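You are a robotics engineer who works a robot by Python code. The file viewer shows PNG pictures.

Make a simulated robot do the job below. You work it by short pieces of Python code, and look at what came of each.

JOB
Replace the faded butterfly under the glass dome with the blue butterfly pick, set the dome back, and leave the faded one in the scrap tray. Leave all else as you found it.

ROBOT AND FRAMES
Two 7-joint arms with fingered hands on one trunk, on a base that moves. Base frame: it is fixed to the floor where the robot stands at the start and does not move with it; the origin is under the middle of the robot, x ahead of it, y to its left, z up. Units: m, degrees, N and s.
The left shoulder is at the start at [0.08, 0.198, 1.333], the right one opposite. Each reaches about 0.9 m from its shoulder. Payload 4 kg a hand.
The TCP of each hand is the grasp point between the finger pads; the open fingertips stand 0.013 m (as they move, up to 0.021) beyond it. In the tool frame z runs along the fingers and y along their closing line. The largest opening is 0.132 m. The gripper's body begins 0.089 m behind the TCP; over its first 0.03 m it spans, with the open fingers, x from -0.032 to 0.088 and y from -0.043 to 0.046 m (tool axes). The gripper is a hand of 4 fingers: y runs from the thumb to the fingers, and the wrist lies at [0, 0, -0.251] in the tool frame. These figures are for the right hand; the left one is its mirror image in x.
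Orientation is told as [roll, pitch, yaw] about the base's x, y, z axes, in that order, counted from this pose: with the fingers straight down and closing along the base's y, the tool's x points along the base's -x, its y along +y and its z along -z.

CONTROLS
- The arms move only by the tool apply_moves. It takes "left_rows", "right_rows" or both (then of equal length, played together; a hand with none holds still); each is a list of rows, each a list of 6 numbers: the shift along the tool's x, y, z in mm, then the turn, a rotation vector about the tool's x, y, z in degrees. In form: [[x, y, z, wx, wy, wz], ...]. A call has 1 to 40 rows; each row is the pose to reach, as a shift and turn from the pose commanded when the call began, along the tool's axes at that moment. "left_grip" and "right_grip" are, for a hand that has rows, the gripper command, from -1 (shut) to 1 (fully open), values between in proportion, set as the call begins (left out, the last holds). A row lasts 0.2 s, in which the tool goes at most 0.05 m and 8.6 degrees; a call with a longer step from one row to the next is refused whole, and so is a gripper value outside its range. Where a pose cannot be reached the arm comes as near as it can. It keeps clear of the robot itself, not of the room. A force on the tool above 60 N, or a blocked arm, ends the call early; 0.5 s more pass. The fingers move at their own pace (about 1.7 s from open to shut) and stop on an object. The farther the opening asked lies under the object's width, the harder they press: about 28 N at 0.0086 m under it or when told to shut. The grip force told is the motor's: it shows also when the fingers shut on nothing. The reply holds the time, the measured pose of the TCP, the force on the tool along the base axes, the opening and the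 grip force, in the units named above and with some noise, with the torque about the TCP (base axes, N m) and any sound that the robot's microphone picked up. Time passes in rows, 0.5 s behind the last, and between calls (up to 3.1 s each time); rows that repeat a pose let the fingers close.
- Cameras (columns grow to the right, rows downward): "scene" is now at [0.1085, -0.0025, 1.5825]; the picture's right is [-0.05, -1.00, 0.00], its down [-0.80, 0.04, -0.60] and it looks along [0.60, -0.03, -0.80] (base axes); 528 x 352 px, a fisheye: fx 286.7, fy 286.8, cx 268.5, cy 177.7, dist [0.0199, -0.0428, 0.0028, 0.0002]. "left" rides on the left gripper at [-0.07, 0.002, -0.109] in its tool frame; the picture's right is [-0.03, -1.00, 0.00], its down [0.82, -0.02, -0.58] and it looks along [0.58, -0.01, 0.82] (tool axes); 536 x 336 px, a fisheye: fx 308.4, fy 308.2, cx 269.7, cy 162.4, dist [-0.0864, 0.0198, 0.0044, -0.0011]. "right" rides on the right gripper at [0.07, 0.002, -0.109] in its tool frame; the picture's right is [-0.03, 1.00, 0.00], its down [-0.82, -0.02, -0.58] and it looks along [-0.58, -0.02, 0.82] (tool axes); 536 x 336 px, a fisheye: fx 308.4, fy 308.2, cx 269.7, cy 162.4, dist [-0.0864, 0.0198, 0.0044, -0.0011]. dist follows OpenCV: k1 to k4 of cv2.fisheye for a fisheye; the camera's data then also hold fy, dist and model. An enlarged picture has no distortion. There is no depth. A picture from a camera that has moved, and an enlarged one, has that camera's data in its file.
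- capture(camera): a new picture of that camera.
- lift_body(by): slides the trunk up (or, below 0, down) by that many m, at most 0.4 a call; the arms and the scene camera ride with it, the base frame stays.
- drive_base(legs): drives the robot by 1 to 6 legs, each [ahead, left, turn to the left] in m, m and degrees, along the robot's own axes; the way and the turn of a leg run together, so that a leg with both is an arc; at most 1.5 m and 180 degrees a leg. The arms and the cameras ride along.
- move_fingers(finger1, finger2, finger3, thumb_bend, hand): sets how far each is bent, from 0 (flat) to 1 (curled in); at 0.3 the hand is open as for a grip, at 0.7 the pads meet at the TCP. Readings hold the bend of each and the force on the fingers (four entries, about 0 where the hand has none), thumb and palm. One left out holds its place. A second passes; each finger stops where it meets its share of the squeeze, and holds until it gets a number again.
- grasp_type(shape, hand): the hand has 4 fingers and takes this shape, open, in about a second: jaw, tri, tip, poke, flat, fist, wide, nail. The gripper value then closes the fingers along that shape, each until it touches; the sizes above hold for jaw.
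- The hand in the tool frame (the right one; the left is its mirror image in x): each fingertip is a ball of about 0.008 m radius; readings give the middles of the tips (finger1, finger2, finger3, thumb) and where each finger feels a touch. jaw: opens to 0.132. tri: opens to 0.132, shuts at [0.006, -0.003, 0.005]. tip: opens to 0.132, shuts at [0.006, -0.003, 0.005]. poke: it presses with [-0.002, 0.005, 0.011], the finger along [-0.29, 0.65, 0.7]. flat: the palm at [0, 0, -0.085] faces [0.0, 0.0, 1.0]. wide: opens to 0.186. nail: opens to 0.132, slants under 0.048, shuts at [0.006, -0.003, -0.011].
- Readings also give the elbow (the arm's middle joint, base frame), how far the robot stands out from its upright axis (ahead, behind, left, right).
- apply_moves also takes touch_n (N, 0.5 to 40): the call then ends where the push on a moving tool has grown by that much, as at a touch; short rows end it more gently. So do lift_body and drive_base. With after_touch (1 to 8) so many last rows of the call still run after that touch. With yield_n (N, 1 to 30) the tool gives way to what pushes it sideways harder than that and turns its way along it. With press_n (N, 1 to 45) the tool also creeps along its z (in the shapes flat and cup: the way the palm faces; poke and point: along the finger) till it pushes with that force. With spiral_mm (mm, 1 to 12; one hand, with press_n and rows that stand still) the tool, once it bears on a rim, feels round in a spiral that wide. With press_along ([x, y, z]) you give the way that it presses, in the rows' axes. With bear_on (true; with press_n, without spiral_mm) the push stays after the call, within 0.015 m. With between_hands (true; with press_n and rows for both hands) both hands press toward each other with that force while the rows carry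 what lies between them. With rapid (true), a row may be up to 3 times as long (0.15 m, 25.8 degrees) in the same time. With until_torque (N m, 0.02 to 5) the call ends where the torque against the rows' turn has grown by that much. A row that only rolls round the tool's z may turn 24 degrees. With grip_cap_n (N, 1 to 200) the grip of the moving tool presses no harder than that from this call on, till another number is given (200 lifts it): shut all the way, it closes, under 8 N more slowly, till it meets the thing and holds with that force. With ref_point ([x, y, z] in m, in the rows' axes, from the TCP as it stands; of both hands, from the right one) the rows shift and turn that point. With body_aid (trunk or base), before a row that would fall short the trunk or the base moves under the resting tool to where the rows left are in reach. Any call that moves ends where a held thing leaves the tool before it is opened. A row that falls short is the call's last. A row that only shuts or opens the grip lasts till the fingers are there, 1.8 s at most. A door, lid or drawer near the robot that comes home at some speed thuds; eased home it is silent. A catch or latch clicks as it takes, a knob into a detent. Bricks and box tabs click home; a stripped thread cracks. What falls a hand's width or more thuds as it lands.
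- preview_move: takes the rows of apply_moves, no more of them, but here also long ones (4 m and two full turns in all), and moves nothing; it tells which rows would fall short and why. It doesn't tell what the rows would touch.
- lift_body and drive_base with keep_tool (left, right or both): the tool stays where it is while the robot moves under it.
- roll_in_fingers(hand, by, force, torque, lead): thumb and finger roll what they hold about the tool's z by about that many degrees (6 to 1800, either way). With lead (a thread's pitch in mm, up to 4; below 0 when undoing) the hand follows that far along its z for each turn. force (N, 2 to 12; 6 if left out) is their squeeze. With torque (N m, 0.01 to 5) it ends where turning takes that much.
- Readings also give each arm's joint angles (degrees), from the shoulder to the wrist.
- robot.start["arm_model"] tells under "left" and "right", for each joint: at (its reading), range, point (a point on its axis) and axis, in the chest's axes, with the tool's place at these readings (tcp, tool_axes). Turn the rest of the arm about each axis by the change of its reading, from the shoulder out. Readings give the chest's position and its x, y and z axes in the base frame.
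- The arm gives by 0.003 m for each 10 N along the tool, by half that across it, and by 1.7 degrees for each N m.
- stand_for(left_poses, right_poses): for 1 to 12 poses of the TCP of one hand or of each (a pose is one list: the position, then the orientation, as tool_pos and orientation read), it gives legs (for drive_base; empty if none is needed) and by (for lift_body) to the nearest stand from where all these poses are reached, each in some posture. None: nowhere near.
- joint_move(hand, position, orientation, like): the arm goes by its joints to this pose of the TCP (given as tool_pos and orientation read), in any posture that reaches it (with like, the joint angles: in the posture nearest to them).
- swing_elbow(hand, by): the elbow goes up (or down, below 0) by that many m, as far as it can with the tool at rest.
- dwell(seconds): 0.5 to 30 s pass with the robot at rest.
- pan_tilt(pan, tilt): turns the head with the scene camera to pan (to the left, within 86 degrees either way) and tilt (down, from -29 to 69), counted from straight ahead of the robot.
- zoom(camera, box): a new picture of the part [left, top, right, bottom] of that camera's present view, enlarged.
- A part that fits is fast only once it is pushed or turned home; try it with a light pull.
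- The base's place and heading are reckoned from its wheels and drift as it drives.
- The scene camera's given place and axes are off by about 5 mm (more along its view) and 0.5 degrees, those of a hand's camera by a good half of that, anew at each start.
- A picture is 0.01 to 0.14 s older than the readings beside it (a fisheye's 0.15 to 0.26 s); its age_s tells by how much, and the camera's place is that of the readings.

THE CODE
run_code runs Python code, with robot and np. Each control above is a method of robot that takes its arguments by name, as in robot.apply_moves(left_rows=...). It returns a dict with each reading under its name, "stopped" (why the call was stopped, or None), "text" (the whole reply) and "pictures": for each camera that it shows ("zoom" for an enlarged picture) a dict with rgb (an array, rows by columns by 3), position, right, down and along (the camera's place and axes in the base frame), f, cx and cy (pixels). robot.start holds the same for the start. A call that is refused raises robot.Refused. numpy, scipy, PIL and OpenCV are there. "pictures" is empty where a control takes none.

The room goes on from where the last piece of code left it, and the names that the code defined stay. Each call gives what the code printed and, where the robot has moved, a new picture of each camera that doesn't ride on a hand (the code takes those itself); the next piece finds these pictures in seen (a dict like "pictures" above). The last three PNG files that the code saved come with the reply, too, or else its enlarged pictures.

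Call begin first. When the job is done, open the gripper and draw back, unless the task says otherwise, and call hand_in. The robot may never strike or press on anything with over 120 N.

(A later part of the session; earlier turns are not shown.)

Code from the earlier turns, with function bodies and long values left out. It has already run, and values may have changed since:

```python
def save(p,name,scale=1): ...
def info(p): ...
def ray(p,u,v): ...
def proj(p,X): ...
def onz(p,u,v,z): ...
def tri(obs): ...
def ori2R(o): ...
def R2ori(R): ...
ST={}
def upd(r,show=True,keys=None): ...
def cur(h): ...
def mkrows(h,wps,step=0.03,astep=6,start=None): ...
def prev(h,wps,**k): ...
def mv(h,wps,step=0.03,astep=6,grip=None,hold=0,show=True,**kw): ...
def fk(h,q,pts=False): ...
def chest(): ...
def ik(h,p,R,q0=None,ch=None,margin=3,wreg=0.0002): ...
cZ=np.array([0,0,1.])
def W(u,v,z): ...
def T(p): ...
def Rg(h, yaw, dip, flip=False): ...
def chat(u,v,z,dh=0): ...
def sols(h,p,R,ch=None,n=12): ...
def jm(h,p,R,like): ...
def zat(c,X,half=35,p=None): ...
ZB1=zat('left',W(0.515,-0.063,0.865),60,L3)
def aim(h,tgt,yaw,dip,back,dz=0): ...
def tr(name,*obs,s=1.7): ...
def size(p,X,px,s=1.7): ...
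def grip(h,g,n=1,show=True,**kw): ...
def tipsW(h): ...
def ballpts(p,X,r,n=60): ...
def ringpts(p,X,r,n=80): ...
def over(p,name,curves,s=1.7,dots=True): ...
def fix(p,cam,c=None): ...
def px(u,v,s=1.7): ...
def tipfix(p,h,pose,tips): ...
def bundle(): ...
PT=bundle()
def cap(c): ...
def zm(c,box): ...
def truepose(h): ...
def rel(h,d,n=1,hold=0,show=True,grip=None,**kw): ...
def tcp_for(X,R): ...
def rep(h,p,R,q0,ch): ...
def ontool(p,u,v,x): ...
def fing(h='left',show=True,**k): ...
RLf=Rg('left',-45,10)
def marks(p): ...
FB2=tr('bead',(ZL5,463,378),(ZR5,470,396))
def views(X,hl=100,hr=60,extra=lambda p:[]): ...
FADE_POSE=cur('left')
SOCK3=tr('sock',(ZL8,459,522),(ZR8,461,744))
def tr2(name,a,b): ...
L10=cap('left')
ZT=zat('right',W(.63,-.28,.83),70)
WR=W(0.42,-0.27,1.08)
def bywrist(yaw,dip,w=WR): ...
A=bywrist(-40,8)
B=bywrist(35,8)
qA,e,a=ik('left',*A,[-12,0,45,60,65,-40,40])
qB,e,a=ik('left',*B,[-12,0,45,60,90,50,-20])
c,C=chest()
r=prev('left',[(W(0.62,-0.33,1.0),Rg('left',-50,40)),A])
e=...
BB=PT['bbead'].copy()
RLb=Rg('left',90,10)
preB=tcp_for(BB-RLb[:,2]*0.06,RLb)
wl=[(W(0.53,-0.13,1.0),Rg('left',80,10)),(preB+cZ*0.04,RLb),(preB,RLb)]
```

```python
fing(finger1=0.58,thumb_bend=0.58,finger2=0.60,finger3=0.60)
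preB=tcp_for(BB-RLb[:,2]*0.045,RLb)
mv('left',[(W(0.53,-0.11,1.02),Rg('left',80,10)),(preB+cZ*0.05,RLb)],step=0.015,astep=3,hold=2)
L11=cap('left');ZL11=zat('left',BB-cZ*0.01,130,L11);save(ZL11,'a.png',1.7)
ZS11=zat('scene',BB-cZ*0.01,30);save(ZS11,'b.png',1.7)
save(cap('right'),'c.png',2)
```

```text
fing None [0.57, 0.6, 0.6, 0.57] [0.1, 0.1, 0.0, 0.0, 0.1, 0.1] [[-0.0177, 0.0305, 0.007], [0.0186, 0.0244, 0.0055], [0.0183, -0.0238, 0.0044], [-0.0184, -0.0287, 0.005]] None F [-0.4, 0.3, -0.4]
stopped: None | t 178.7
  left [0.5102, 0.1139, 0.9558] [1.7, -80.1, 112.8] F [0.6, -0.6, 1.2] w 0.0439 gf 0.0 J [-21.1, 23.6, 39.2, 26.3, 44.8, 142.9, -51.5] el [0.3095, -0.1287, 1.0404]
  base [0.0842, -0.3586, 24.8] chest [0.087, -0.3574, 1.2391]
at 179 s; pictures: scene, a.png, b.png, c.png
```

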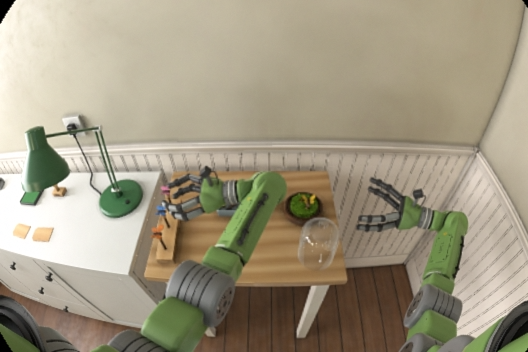

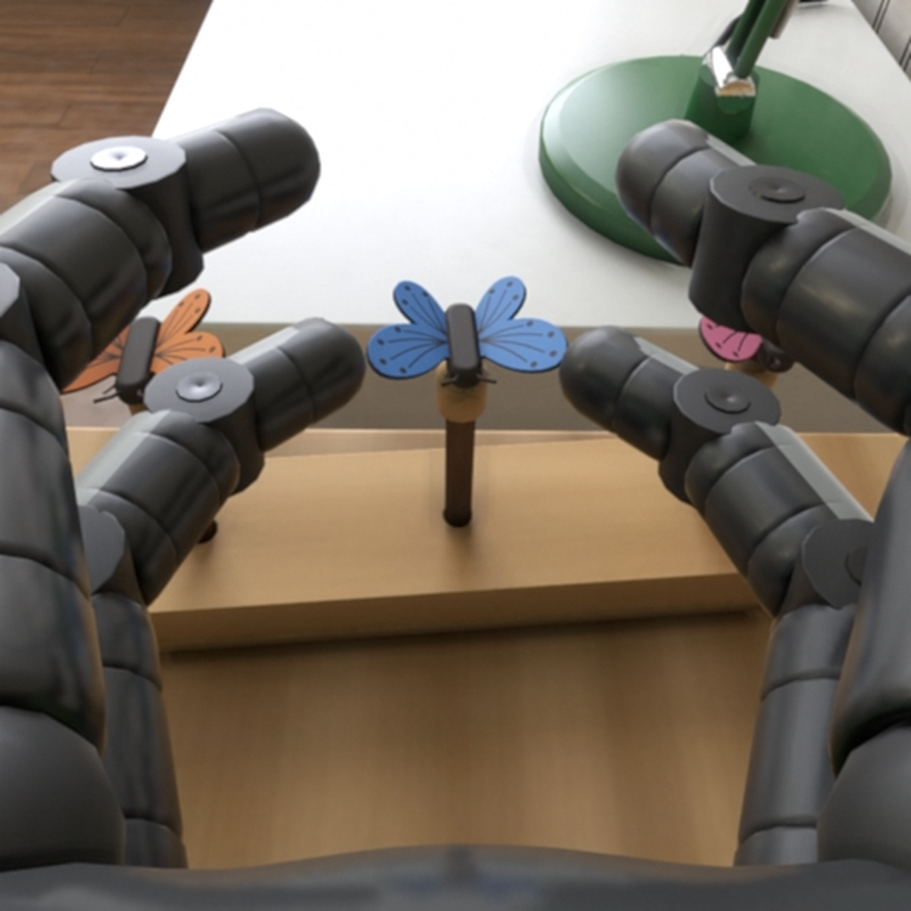

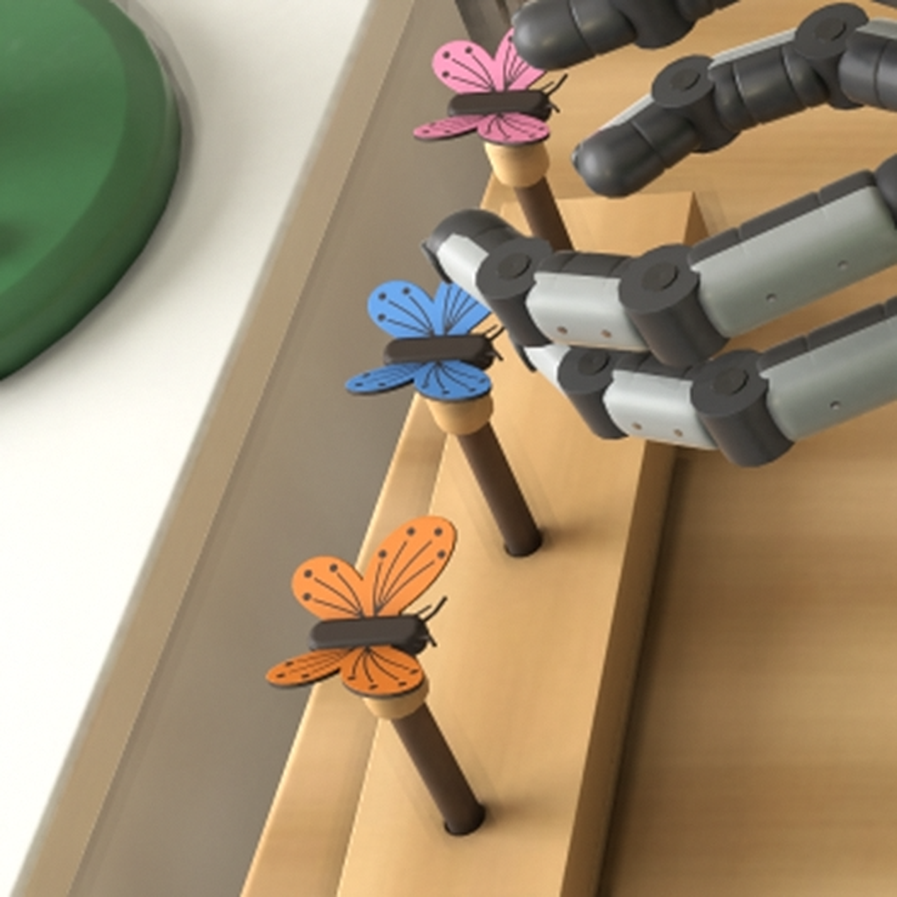

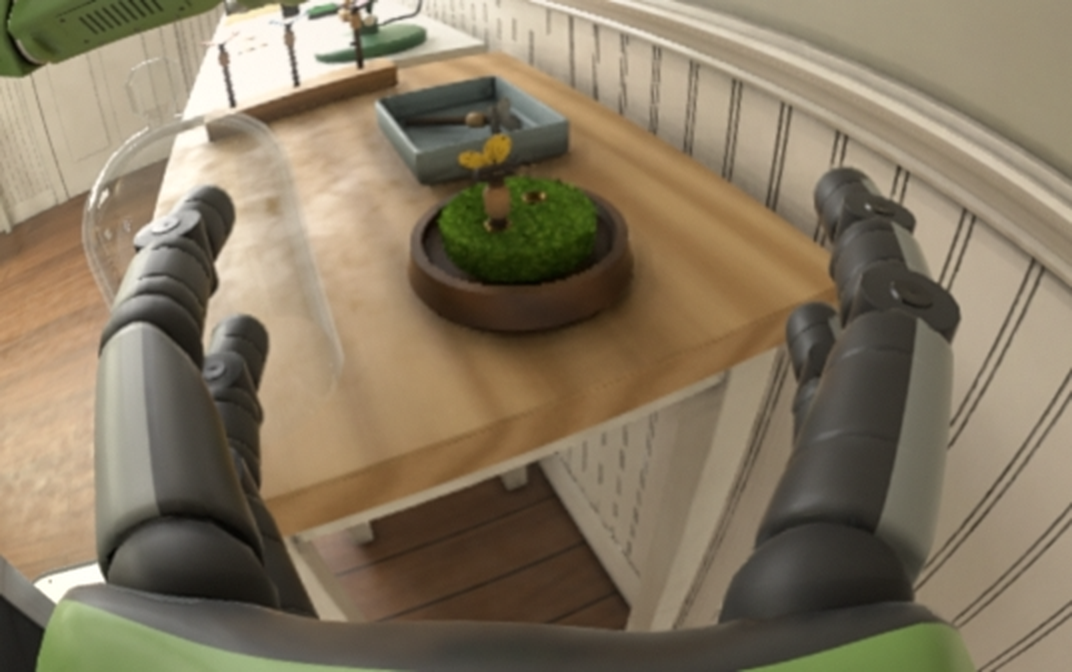

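```python
BH2=tr('hole',(ZL11,458,516),(ZS11,522,545)); BB2=tr('bead',(ZL11,462,392),(ZS11,461,406)); 
tr('wing R',(ZL11,566,349),(ZL11,566,349),(ZB1,590,185)) if False else None
tr('wing L',(ZL11,368,352),(ZS11,470,398)); tr('hind L',(ZL11,403,282),(ZS11,347,388))
print(T(BB))
BB2=np.array([BB2[0],BB2[1],BH2[2]+0.057])
preB=tcp_for(BB2-RLb[:,2]*0.04+cZ*0.001,RLb)
mv('left',[(preB,RLb)],step=0.008,hold=2)
ZL12=zat('left',BB2,130);over(ZL12,'a.png',[ballpts(ZL12,BB2,0.0065,16),ringpts(ZL12,BH2,0.0045,12)])
ZS12=zat('scene',BB2,30);tw=tipsW('left');over(ZS12,'b.png',[ballpts(ZS12,BB2,0.0065,16)]+[ballpts(ZS12,X,0.008,24) for X in tw])
```

```text
hole [ 0.5136 -0.0615  0.8208] [0.5, 0.5]
bead [ 0.5135 -0.0617  0.8769] [0.2, 0.2]
wing L [ 0.4929 -0.0775  0.9078] [0.7, 0.7]
hind L [ 0.499  -0.0478  0.902 ] [0.4, 0.4]
[ 0.513  -0.0624  0.8782]
stopped: None | t 180.5
  left [0.5122, 0.1205, 0.9036] [-0.3, -80.3, 114.9] F [0.7, 0.4, -0.1] w 0.0439 gf 0.1 J [-20.5, 29.7, 27.0, 24.1, 50.8, 138.2, -39.4] el [0.317, -0.1246, 1.0327]
  base [0.0842, -0.3586, 24.8] chest [0.0871, -0.3574, 1.2391]
at 181 s; pictures: scene, a.png, b.png
```

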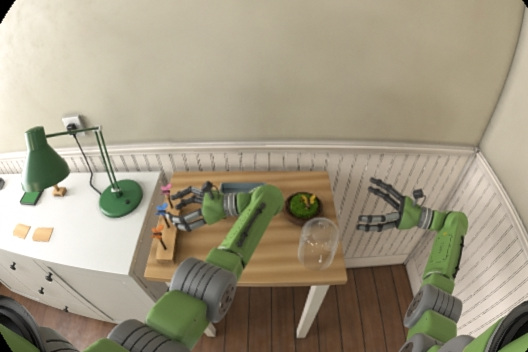

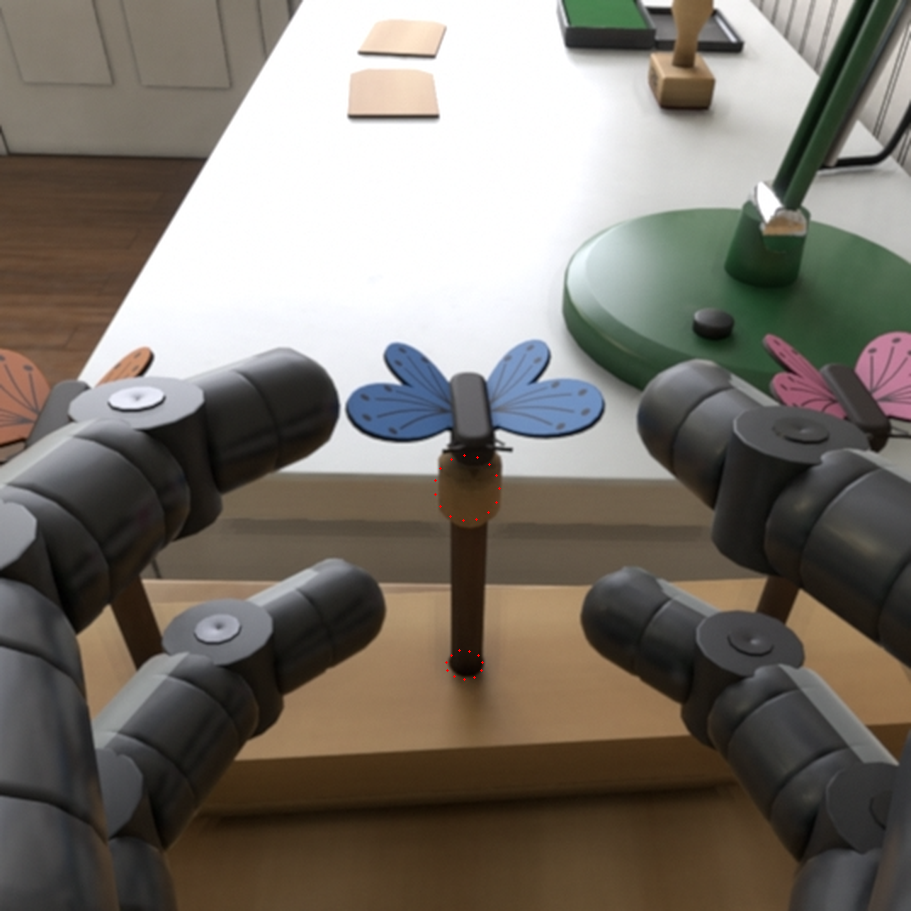

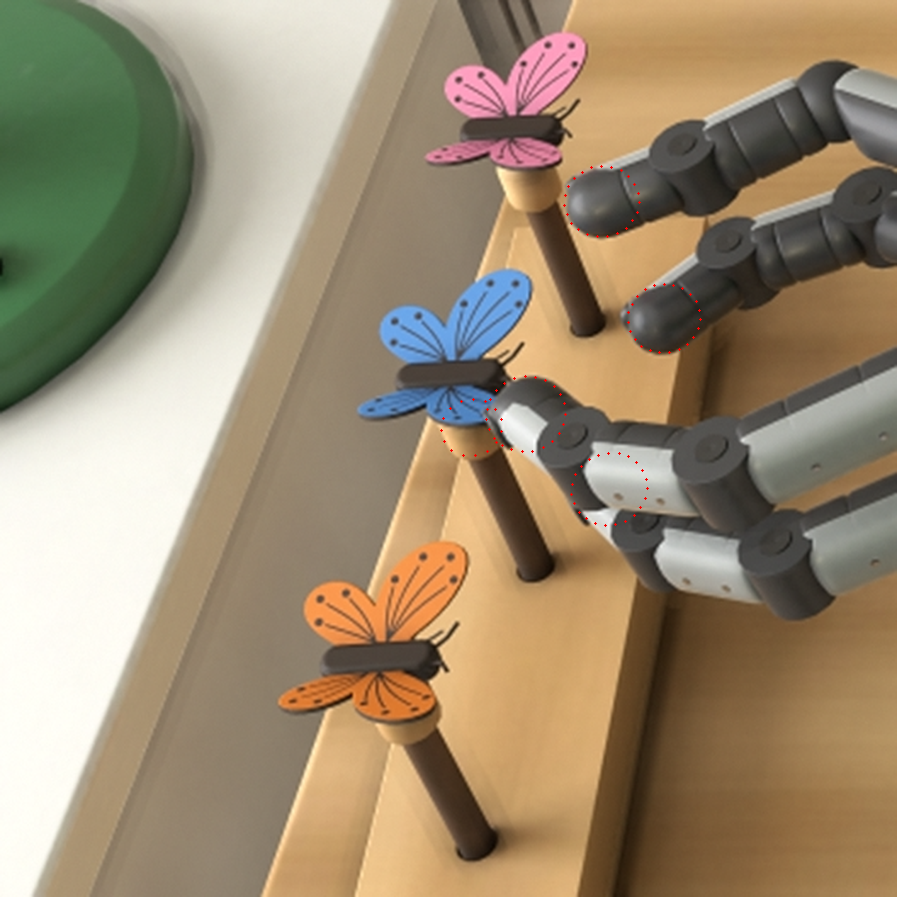

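```python
tg=BB2+cZ*0.0018
mv('left',[(tcp_for(tg-RLb[:,2]*0.015,RLb),RLb)],step=0.004,hold=2)
mv('left',[(tcp_for(tg,RLb),RLb)],step=0.003,hold=2)
tw=tipsW('left');print('pinch mid',T((tw[1]+tw[2])/2),'target',T(tg),ST['left_finger forces'])
ZL13=zat('left',BB2-cZ*0.01,110);over(ZL13,'a.png',[ballpts(ZL13,BB2,0.0065,16),ringpts(ZL13,BH2,0.0045,12)])
ZS13=zat('scene',BB2,30);over(ZS13,'b.png',[ballpts(ZS13,BB2,0.0065,16)]+[ballpts(ZS13,X,0.008,24) for X in tw[1:3]])
```

```text
stopped: None | t 182.4
  left [0.4996, 0.1408, 0.901] [-0.3, -79.8, 114.8] F [0.2, 0.1, -0.7] w 0.0439 gf 0.1 J [-18.1, 25.6, 29.3, 27.7, 52.9, 134.6, -39.0] el [0.3036, -0.114, 1.0223]
  base [0.0842, -0.3586, 24.8] chest [0.0869, -0.3573, 1.2391]
stopped: None | t 184.1
  left [0.4933, 0.1557, 0.8984] [-0.2, -79.8, 114.7] F [0.1, 0.1, 0.2] w 0.0439 gf 0.0 J [-16.5, 24.2, 29.6, 29.2, 54.2, 132.0, -38.1] el [0.2961, -0.1107, 1.0159]
  base [0.0842, -0.3586, 24.8] chest [0.0869, -0.3572, 1.2391]
pinch mid [ 0.5132 -0.0613  0.8794] target [ 0.5135 -0.0617  0.8796] [0.0, 0.0, 0.0, 0.0, 0.0, 0.0]
at 184 s; pictures: scene, a.png, b.png
```

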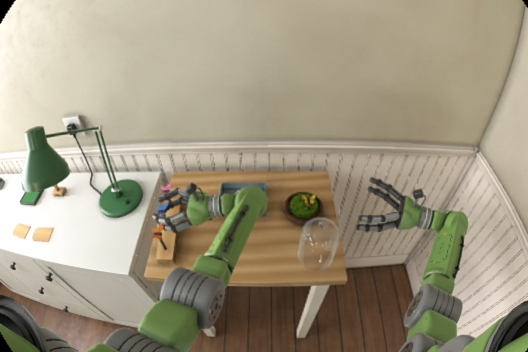

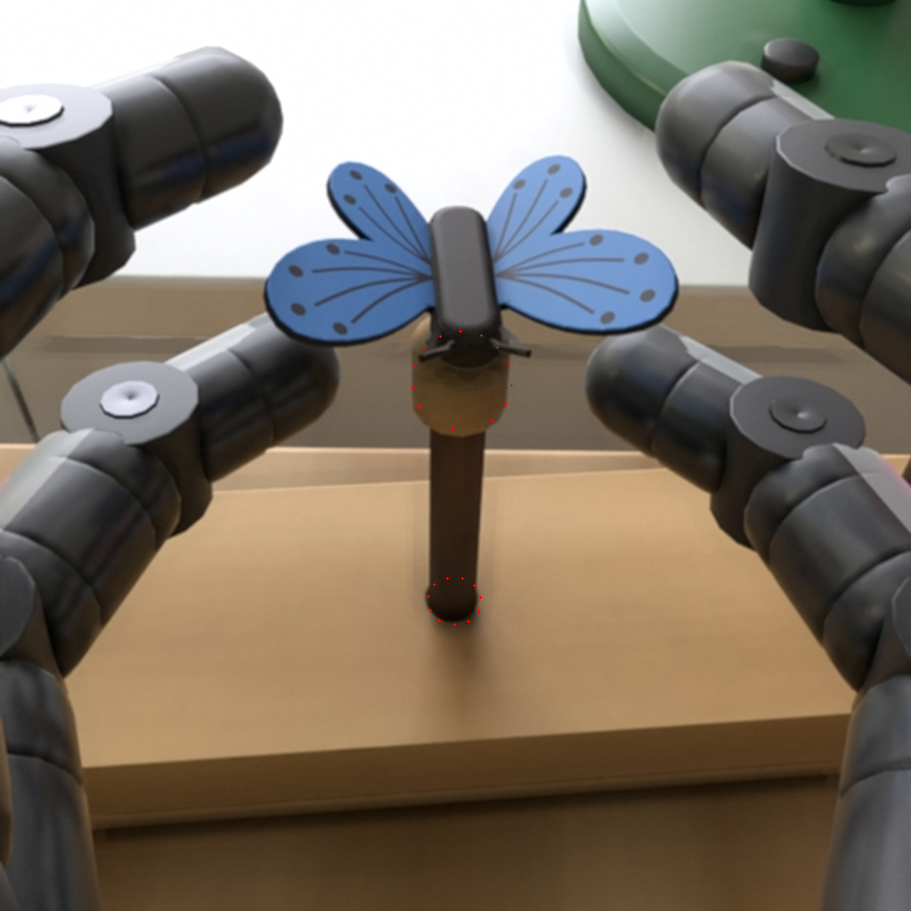

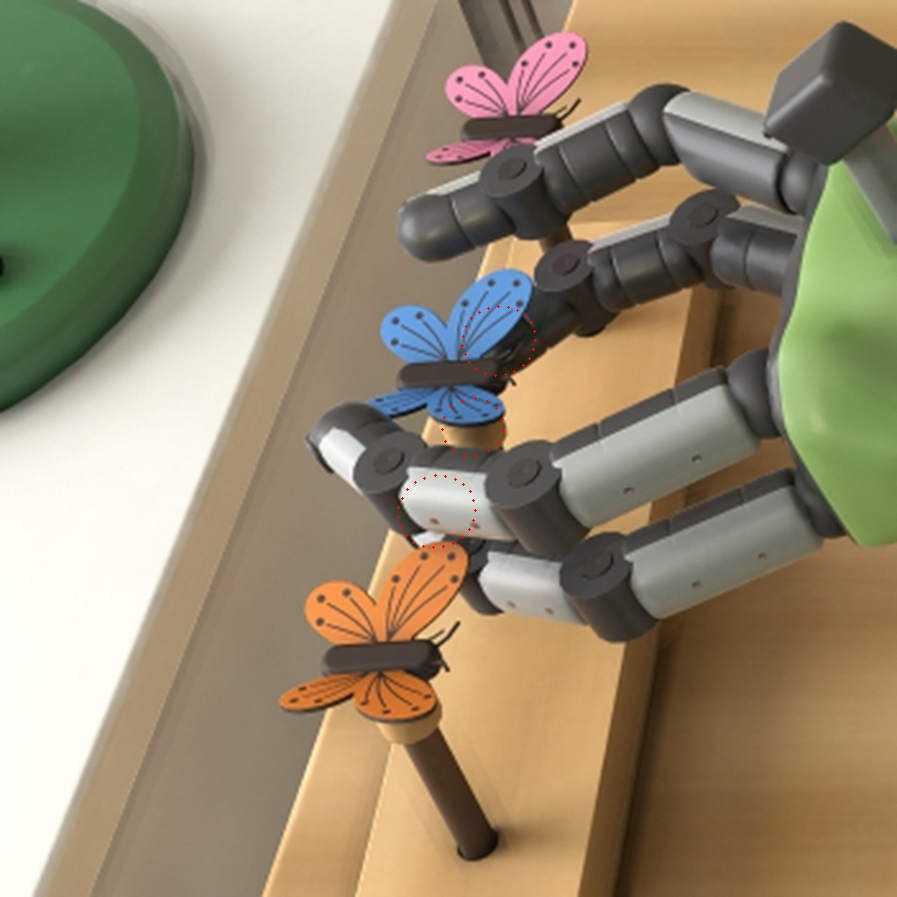

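```python
rel('left',[0,0,0],grip_cap_n=10,show=False)
fing(finger2=0.63,finger3=0.63)
fing(finger2=0.72,finger3=0.72)
rel('left',[0,0,0],grip_cap_n=30,show=False)
fing(finger2=0.75,finger3=0.75)
r=upd(robot.dwell(seconds=1),keys=['left']);print(r['left_finger forces'],r.get('left_touch'))
BLUE_POSE=cur('left')
ZL14=zat('left',BB2-cZ*0.01,110);save(ZL14,'a.png',1.7)
r=rel('left',cZ*0.008,n=8,hold=3);print(r.get('left_mean force'))
ZL15=zat('left',BB2-cZ*0.002,110);save(ZL15,'b.png',1.7)
```

```text
fing None [0.57, 0.63, 0.63, 0.57] [0.0, 0.0, 0.0, 0.1, 0.0, 0.0] [[-0.0177, 0.0305, 0.007], [0.0184, 0.0194, 0.0049], [0.0181, -0.0202, 0.0049], [-0.0184, -0.0287, 0.005]] None F [-0.4, -0.1, -0.9]
fing None [0.57, 0.67, 0.67, 0.57] [0.0, 2.2, 2.2, 0.0, 0.0, 0.1] [[-0.0177, 0.0305, 0.007], [0.0185, 0.012, 0.0049], [0.0175, -0.013, 0.0051], [-0.0184, -0.0287, 0.005]] [None, [0.0193, 0.006, 0.0049], [0.0179, -0.0067, 0.0045], None] F [0.1, 0.3, 0.6]
fing None [0.57, 0.68, 0.68, 0.57] [0.0, 8.1, 8.0, 0.0, 0.0, 0.1] [[-0.0177, 0.0305, 0.007], [0.0185, 0.012, 0.0049], [0.0189, -0.0121, 0.0055], [-0.0184, -0.0287, 0.005]] [None, [0.0185, 0.0061, 0.0052], [0.0195, -0.0074, 0.0038], None] F [1.2, -0.4, 0.1]
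stopped: None | t 188.8
  left [0.4933, 0.1557, 0.8984] [-0.2, -79.8, 114.7] F [0.4, -1.0, 0.1] w 0.0439 gf 8.2 J [-16.5, 24.2, 29.6, 29.2, 54.2, 132.0, -38.1] el [0.2961, -0.1107, 1.0159]
  base [0.0842, -0.3586, 24.8] chest [0.0869, -0.3573, 1.2391]
[0.1, 8.0, 7.8, 0.0, 0.0, 0.0] [None, [0.0191, 0.0062, 0.0054], [0.0185, -0.0073, 0.0041], None]
stopped: None | t 191.1
  left [0.4927, 0.1567, 0.9036] [-0.2, -79.8, 114.7] F [0.4, 0.6, 0.3] w 0.0439 gf 8.3 J [-16.5, 23.4, 31.1, 29.8, 53.6, 132.4, -39.6] el [0.2954, -0.1113, 1.016]
  base [0.0842, -0.3586, 24.8] chest [0.0869, -0.3573, 1.2391]
  T [ 0.5133 -0.0617  0.9036] ff [0.0, 8.0, 7.9, 0.0, 0.0, 0.0] tq [-0.03, 0.0, 0.0]
[0.0, 0.16, -0.01]
at 191 s; pictures: scene, a.png, b.png
```

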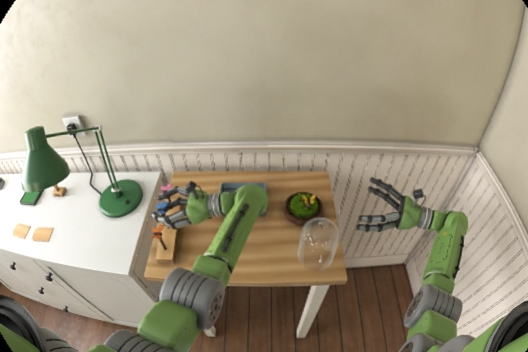

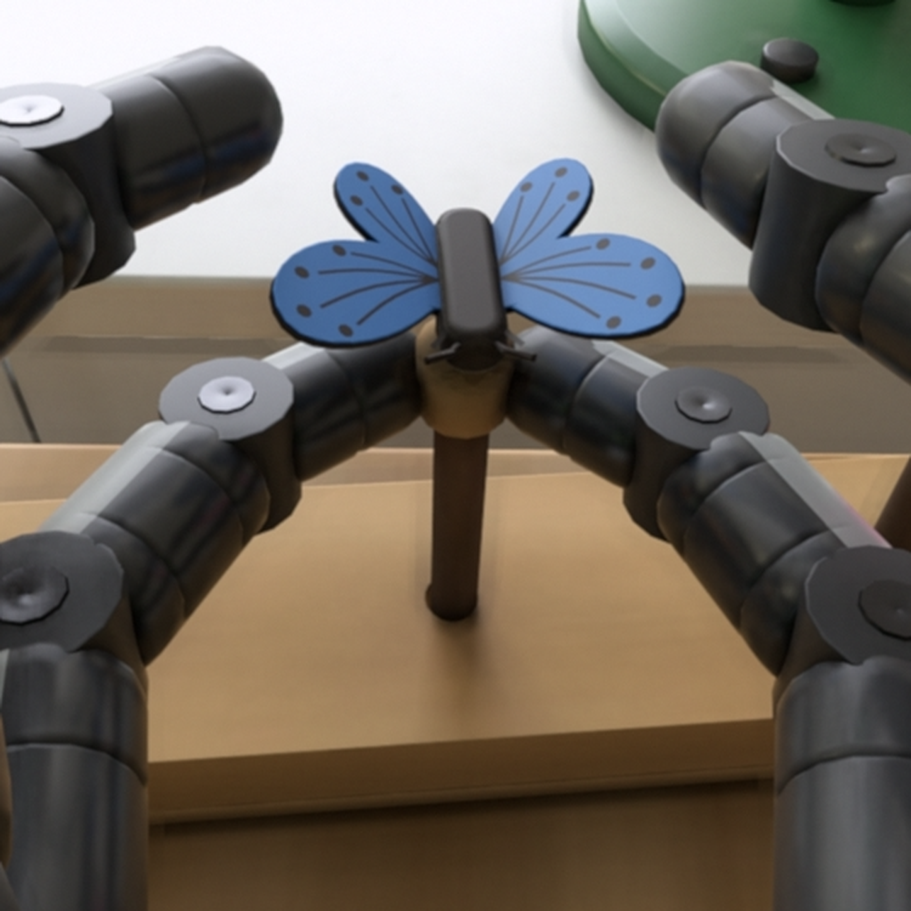

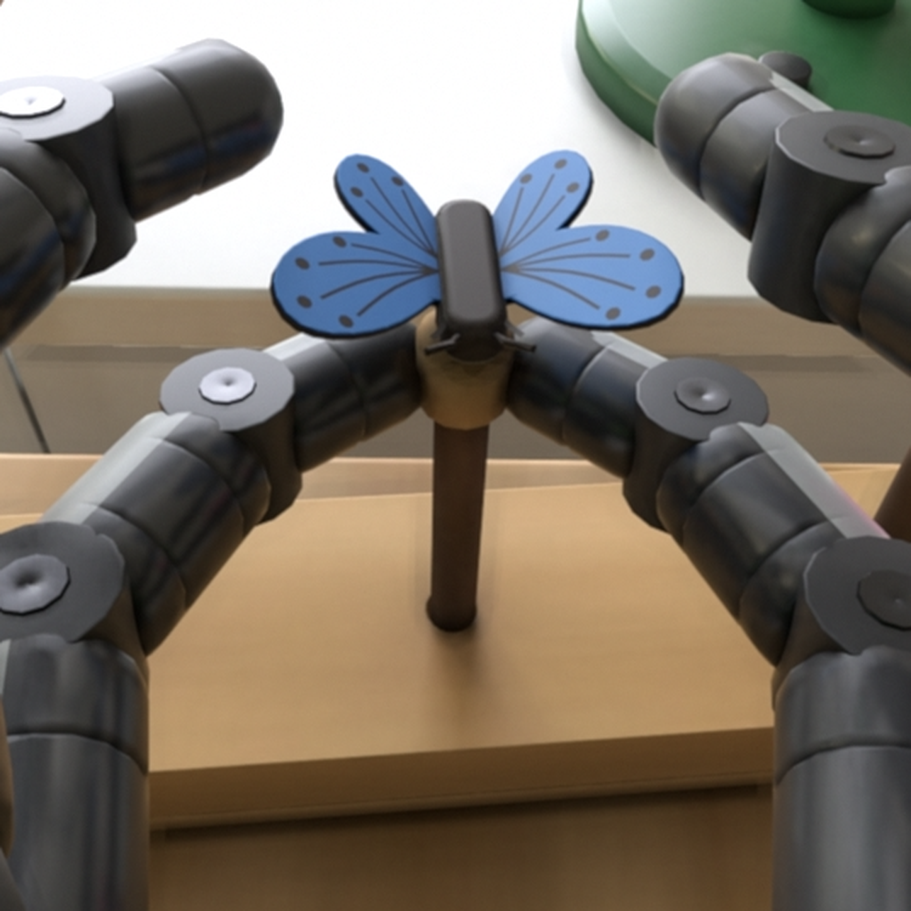

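```python
r=rel('left',cZ*0.03,n=12)
r=rel('left',cZ*0.11,n=11,hold=1)
wl=[(W(0.55,-0.09,1.045),Rg('left',65,9)),B]
r=prev('left',wl)
if 'every row' in r['text']: mv('left',wl,step=0.012,astep=2.5,hold=1)
print(ST['left_finger forces'])
save(cap('left'),'a.png',2)
```

```text
stopped: None | t 193.9
  left [0.4931, 0.1558, 0.935] [-0.3, -79.8, 114.7] F [0.5, -0.6, -0.1] w 0.0439 gf 8.1 J [-16.5, 20.5, 36.6, 32.1, 51.1, 134.2, -45.8] el [0.291, -0.1135, 1.0216]
  base [0.0842, -0.3586, 24.8] chest [0.0869, -0.3573, 1.2391]
  T [ 0.5133 -0.0627  0.935 ] ff [0.0, 8.0, 7.9, 0.0, 0.0, 0.0] tq [0.0, 0.0, 0.02]
stopped: None | t 196.7
  left [0.4914, 0.1555, 1.0448] [-0.1, -79.8, 114.6] F [-0.1, 0.2, -0.6] w 0.0439 gf 8.0 J [-16.5, 17.0, 51.1, 36.5, 43.4, 138.5, -64.8] el [0.2938, -0.1131, 1.0504]
  base [0.0842, -0.3586, 24.8] chest [0.0868, -0.3572, 1.2391]
  T [ 0.5116 -0.0623  1.0448] ff [0.0, 8.0, 7.9, 0.0, 0.0, 0.1] tq [-0.03, 0.01, -0.01]
every row is in reach
left fingertips at the last pose, as now bent (base frame): [[0.601, 0.165, 1.062], [0.614, 0.151, 1.027], [0.634, 0.139, 1.027], [0.651, 0.134, 1.063]]
stopped: None | t 202.7
  left [0.6234, 0.1429, 1.0453] [1.4, -82.1, 58.2] F [0.1, -0.2, -0.4] w 0.0439 gf 7.9 J [-14.9, -6.8, 56.7, 63.5, 98.0, 67.9, -52.7] el [0.204, -0.1219, 0.9941]
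  base [0.0842, -0.3586, 24.8] chest [0.0865, -0.3572, 1.2391]
[0.0, 7.9, 7.7, 0.0, 0.0, 0.0]
at 203 s; pictures: scene, a.png
```

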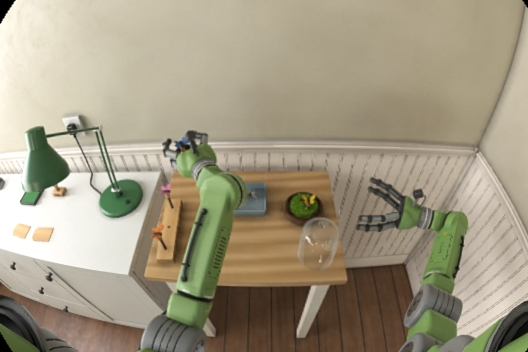

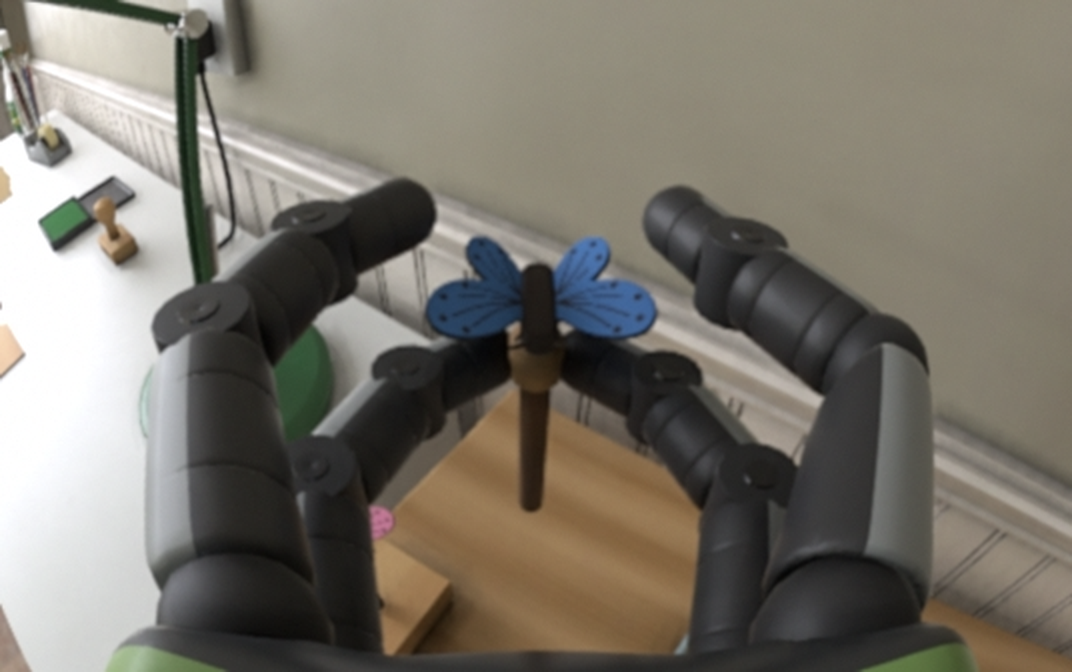

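```python
try: jm('left',*A,qA)
except robot.Refused as e: print(e)
print(ST['left_finger forces'],ST['left_joint angles'])
if ST['left_joint angles'][5]<0 and ST['left_finger forces'][1]>4:
    P0=FADE_POSE[0]
    mv('left',[(P0+cZ*0.10,RLf),(P0+cZ*0.045,RLf)],step=0.008,astep=2,hold=2)
    ZL16,ZR16=views(SOCK3+cZ*0.045,hl=110,hr=65)
```

```text
ik [-14.5697  -7.4072  57.7991  62.7887  54.0167 -46.4222  63.8515] 1.7373216197799349e-06 1.105876665472878e-06
it found no way there; nothing moved
[0.0, 7.9, 7.7, 0.0, 0.0, 0.0] [-14.9, -6.8, 56.7, 63.5, 98.0, 67.9, -52.7]
at 203 s; pictures: scene
```

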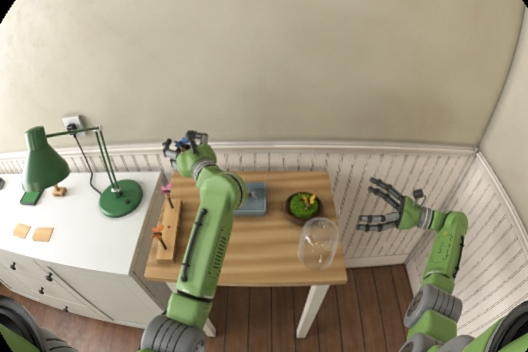

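```python
c,C=chest(); qn=np.array(ST['left_joint angles'])
qA2=np.array([-14.57,-7.4,57.8,62.8,54.0,-46.4,63.9])
t0,Rt0=fk('left',qn); off=cur('left')[0]-(c+C@t0); print(off)
path=[]
for s in np.linspace(0,1,31)[1:]:
    t,Rt=fk('left',qn+(qA2-qn)*s); path.append((c+C@t+off,C@Rt))
r=prev('left',path); print(len(mkrows('left',path)))
```

```text
[0.0026 0.0017 0.    ]
every row is in reach
left fingertips at the last pose, as now bent (base frame): [[0.752, -0.11, 1.063], [0.741, -0.125, 1.027], [0.735, -0.149, 1.027], [0.735, -0.166, 1.063]]
30
at 203 s; pictures: scene
```

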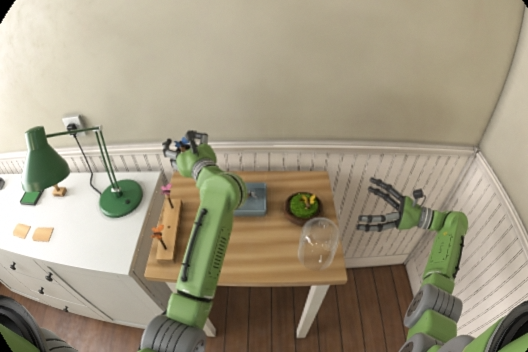

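```python
r=mv('left',path,hold=2)
print(ST['left_finger forces'],T(cur('left')[0]))
save(cap('left'),'a.png',2)
P0=FADE_POSE[0]
r=prev('left',[(P0+cZ*0.10,RLf),(P0+cZ*0.045,RLf),(P0-cZ*0.005,RLf)])
```

```text
stopped: None | t 209.4
  left [0.7358, -0.1376, 1.0456] [0.0, -82.0, -15.3] F [-0.3, 0.0, 0.0] w 0.0439 gf 7.8 J [-14.8, -17.9, 89.7, 29.5, 63.5, -36.5, 46.0] el [0.1884, -0.1249, 1.0555]
  base [0.0842, -0.3586, 24.8] chest [0.0888, -0.3581, 1.2343]
[0.0, 7.8, 7.7, 0.0, 0.0, 0.0] [ 0.6125 -0.4303  1.0456]
every row is in reach
left fingertips at the last pose, as now bent (base frame): [[0.769, -0.137, 0.923], [0.756, -0.151, 0.888], [0.747, -0.173, 0.888], [0.747, -0.191, 0.923]]
at 209 s; pictures: scene, a.png
```

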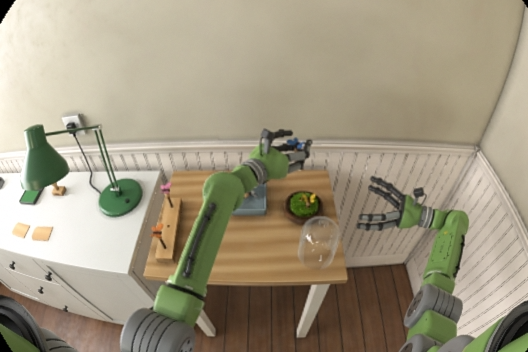

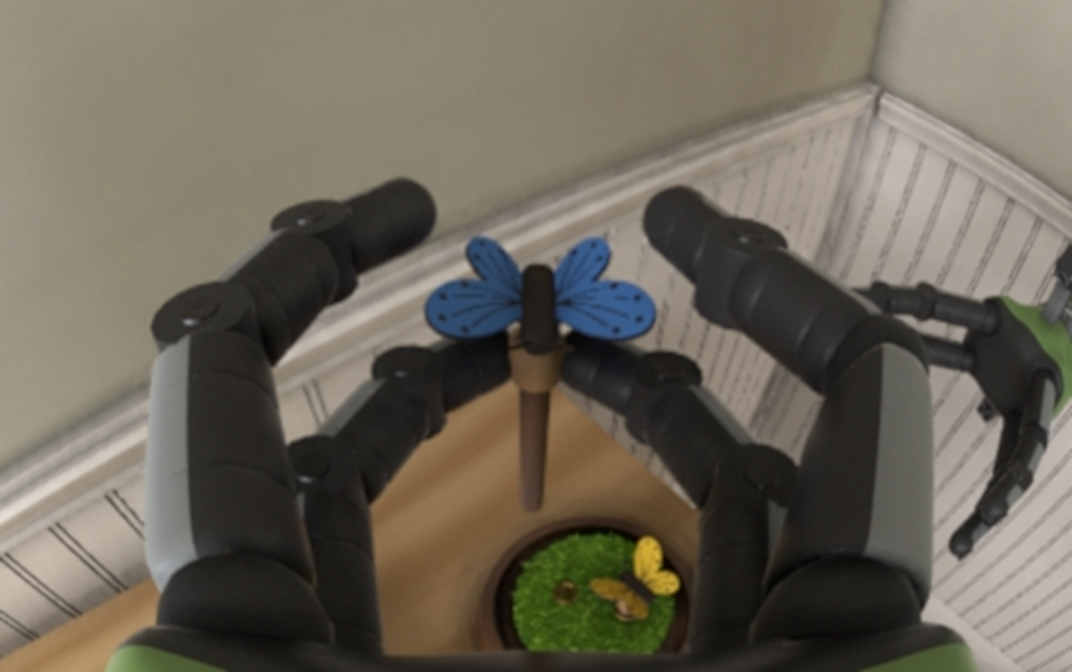

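```python
mv('left',[(P0+cZ*0.10,RLf),(P0+cZ*0.034,RLf)],step=0.008,astep=2,hold=2)
ZL16,ZR16=views(SOCK3+cZ*0.04,hl=110,hr=62)
print(T(cur('left')[0]),T(P0))
```

```text
stopped: None | t 213.0
  left [0.7492, -0.1629, 0.9444] [-0.5, -79.9, -20.1] F [-0.2, -1.2, -0.6] w 0.0439 gf 7.8 J [-15.7, -8.0, 67.9, 32.5, 76.5, -37.0, 30.5] el [0.2114, -0.1241, 1.0155]
  base [0.0842, -0.3586, 24.8] chest [0.0877, -0.3571, 1.2334]
[ 0.6142 -0.4589  0.9444] [ 0.6144 -0.4586  0.9108]
at 213 s; pictures: scene, a.png, b.png
```

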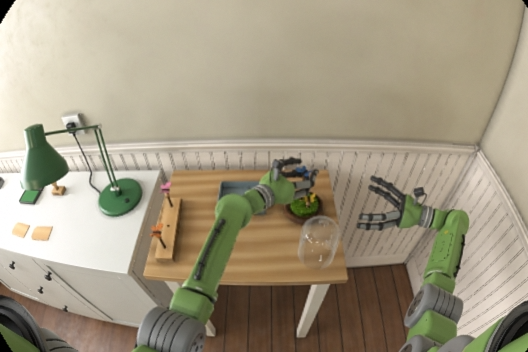

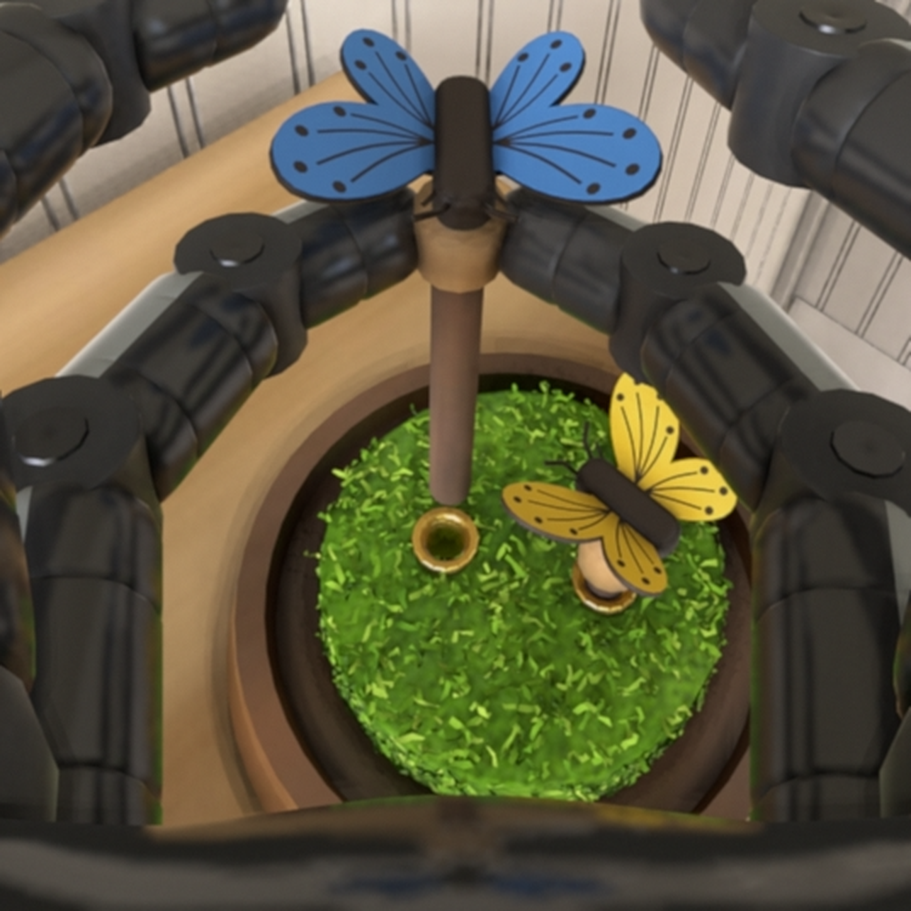

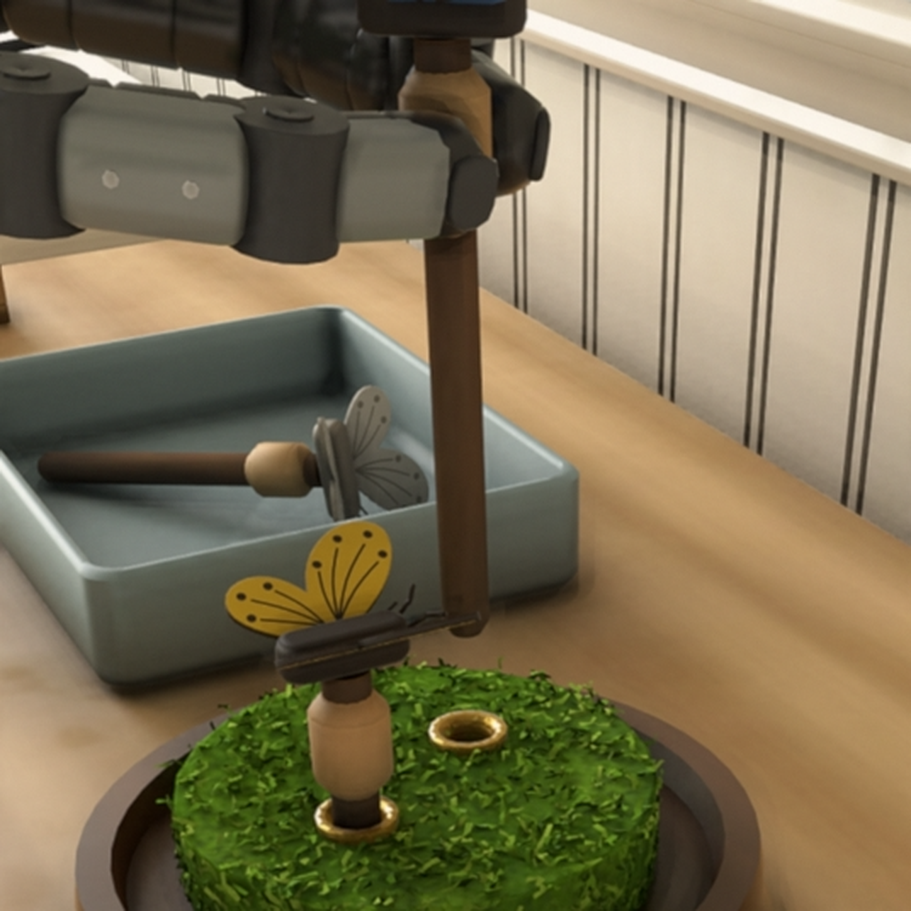

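```python
SK=tr('sock',(ZL16,445,540),(ZR16,468,730)); TP=tr('tip',(ZL16,449,489),(ZR16,466,626)); TOP=tr('stem top',(ZL16,458,262),(ZR16,448,160))
d=SK-TP; print('d',T(d)*1000,'tilt',np.degrees((T(TOP-TP)[:2])/(TOP-TP)[2]))
rel('left',np.array([d[0],d[1],d[2]+0.004]),n=8,hold=2)
ZL17,ZR17=views(SOCK3+cZ*0.008,hl=45,hr=28)
```

```text
sock [ 0.6151 -0.4571  0.8335] [0.1, 0.1]
tip [ 0.6151 -0.458   0.8532] [0.2, 0.2]
stem top [ 0.6143 -0.4567  0.9234] [0.4, 0.4]
d [ -0.0666   0.8866 -19.7187] tilt [-0.6731  1.0218]
stopped: None | t 215.0
  left [0.7476, -0.1606, 0.9299] [-0.4, -80.0, -20.1] F [0.0, 0.3, -0.3] w 0.0439 gf 7.8 J [-15.6, -7.2, 64.5, 33.3, 78.8, -36.4, 27.4] el [0.2118, -0.1217, 1.0066]
  base [0.0842, -0.3586, 24.8] chest [0.0878, -0.3571, 1.2334]
  T [ 0.6137 -0.4562  0.9299] ff [0.0, 7.8, 7.7, 0.0, 0.0, 0.1] tq [-0.03, -0.05, 0.0]
at 215 s; pictures: scene, a.png, b.png
```

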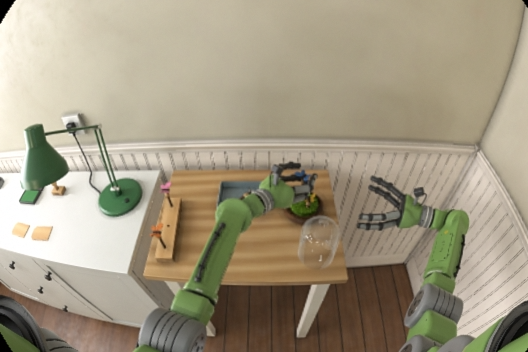

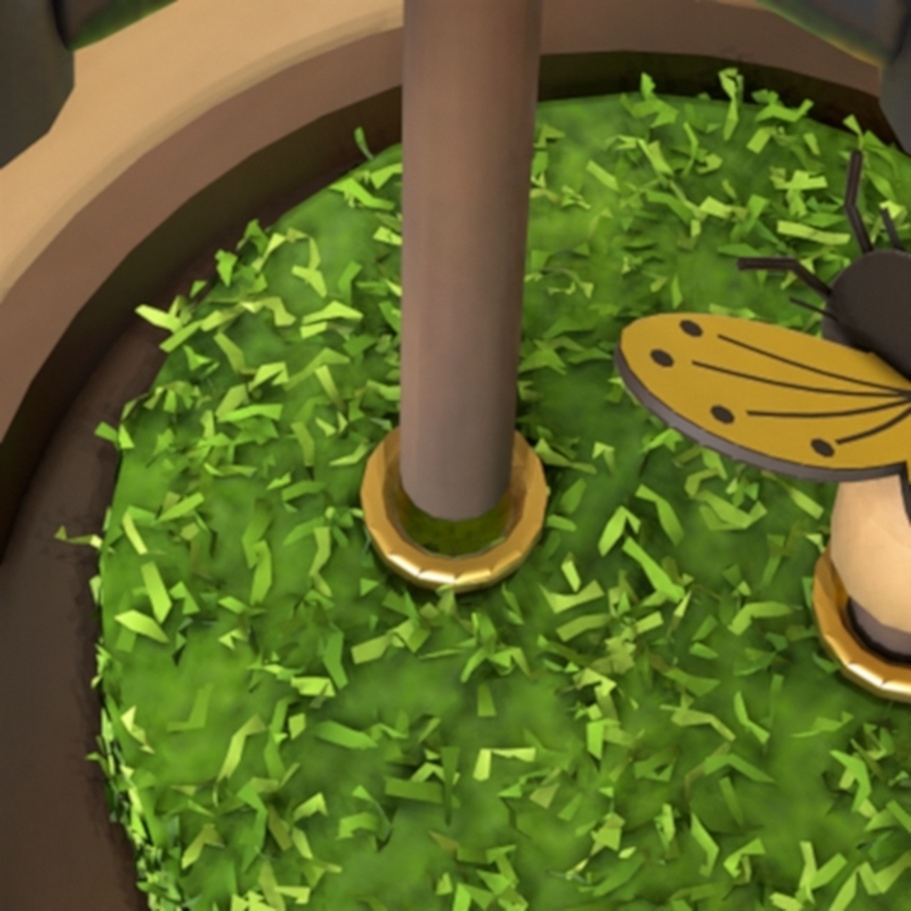

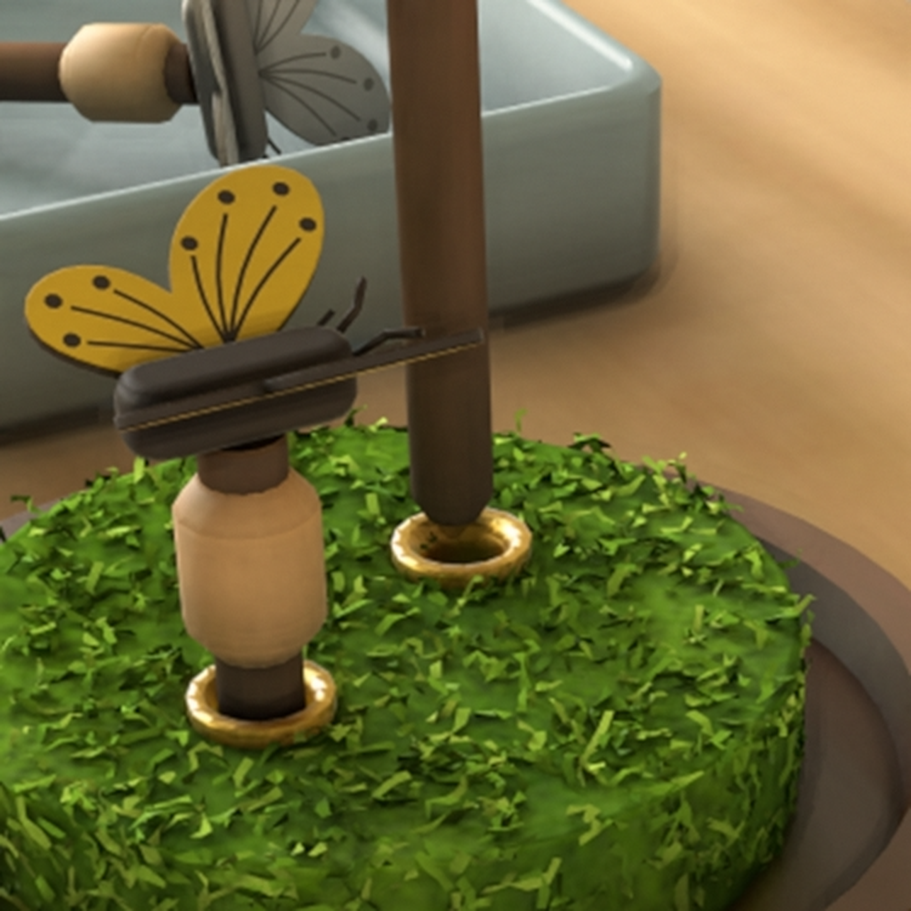

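```python
rel('left',W(0.0005,-0.0005,-0.001),n=1,hold=1,show=False)
r=rel('left',-cZ*0.013,n=13,touch_n=2.5)
r=upd(robot.dwell(seconds=0.8),keys=['left']); print(r.get('left_mean force'))
ZL18,ZR18=views(FB2-cZ*0.015)
```

```text
stopped: None | t 219.0
  left [0.7483, -0.1609, 0.9154] [-0.3, -79.9, -20.1] F [-1.2, -0.1, -0.1] w 0.0439 gf 8.0 J [-15.6, -5.7, 61.2, 33.7, 80.9, -35.8, 24.6] el [0.2156, -0.1176, 1.0003]
  base [0.0842, -0.3586, 24.8] chest [0.0877, -0.3571, 1.2334]
  T [ 0.6142 -0.4567  0.9154] ff [0.0, 7.8, 7.7, 0.0, 0.0, 0.1] tq [0.01, 0.0, 0.0]
stopped: None | t 219.8
  left [0.7482, -0.1609, 0.9151] [-0.4, -79.9, -20.1] F [-0.2, -0.3, 0.0] w 0.0439 gf 8.3 J [-15.6, -5.8, 61.2, 33.7, 80.9, -35.8, 24.6] el [0.2156, -0.1176, 1.0003]
  base [0.0842, -0.3586, 24.8] chest [0.0878, -0.3571, 1.2334]
[0.22, -0.02, -0.33]
at 220 s; pictures: scene, a.png, b.png
```

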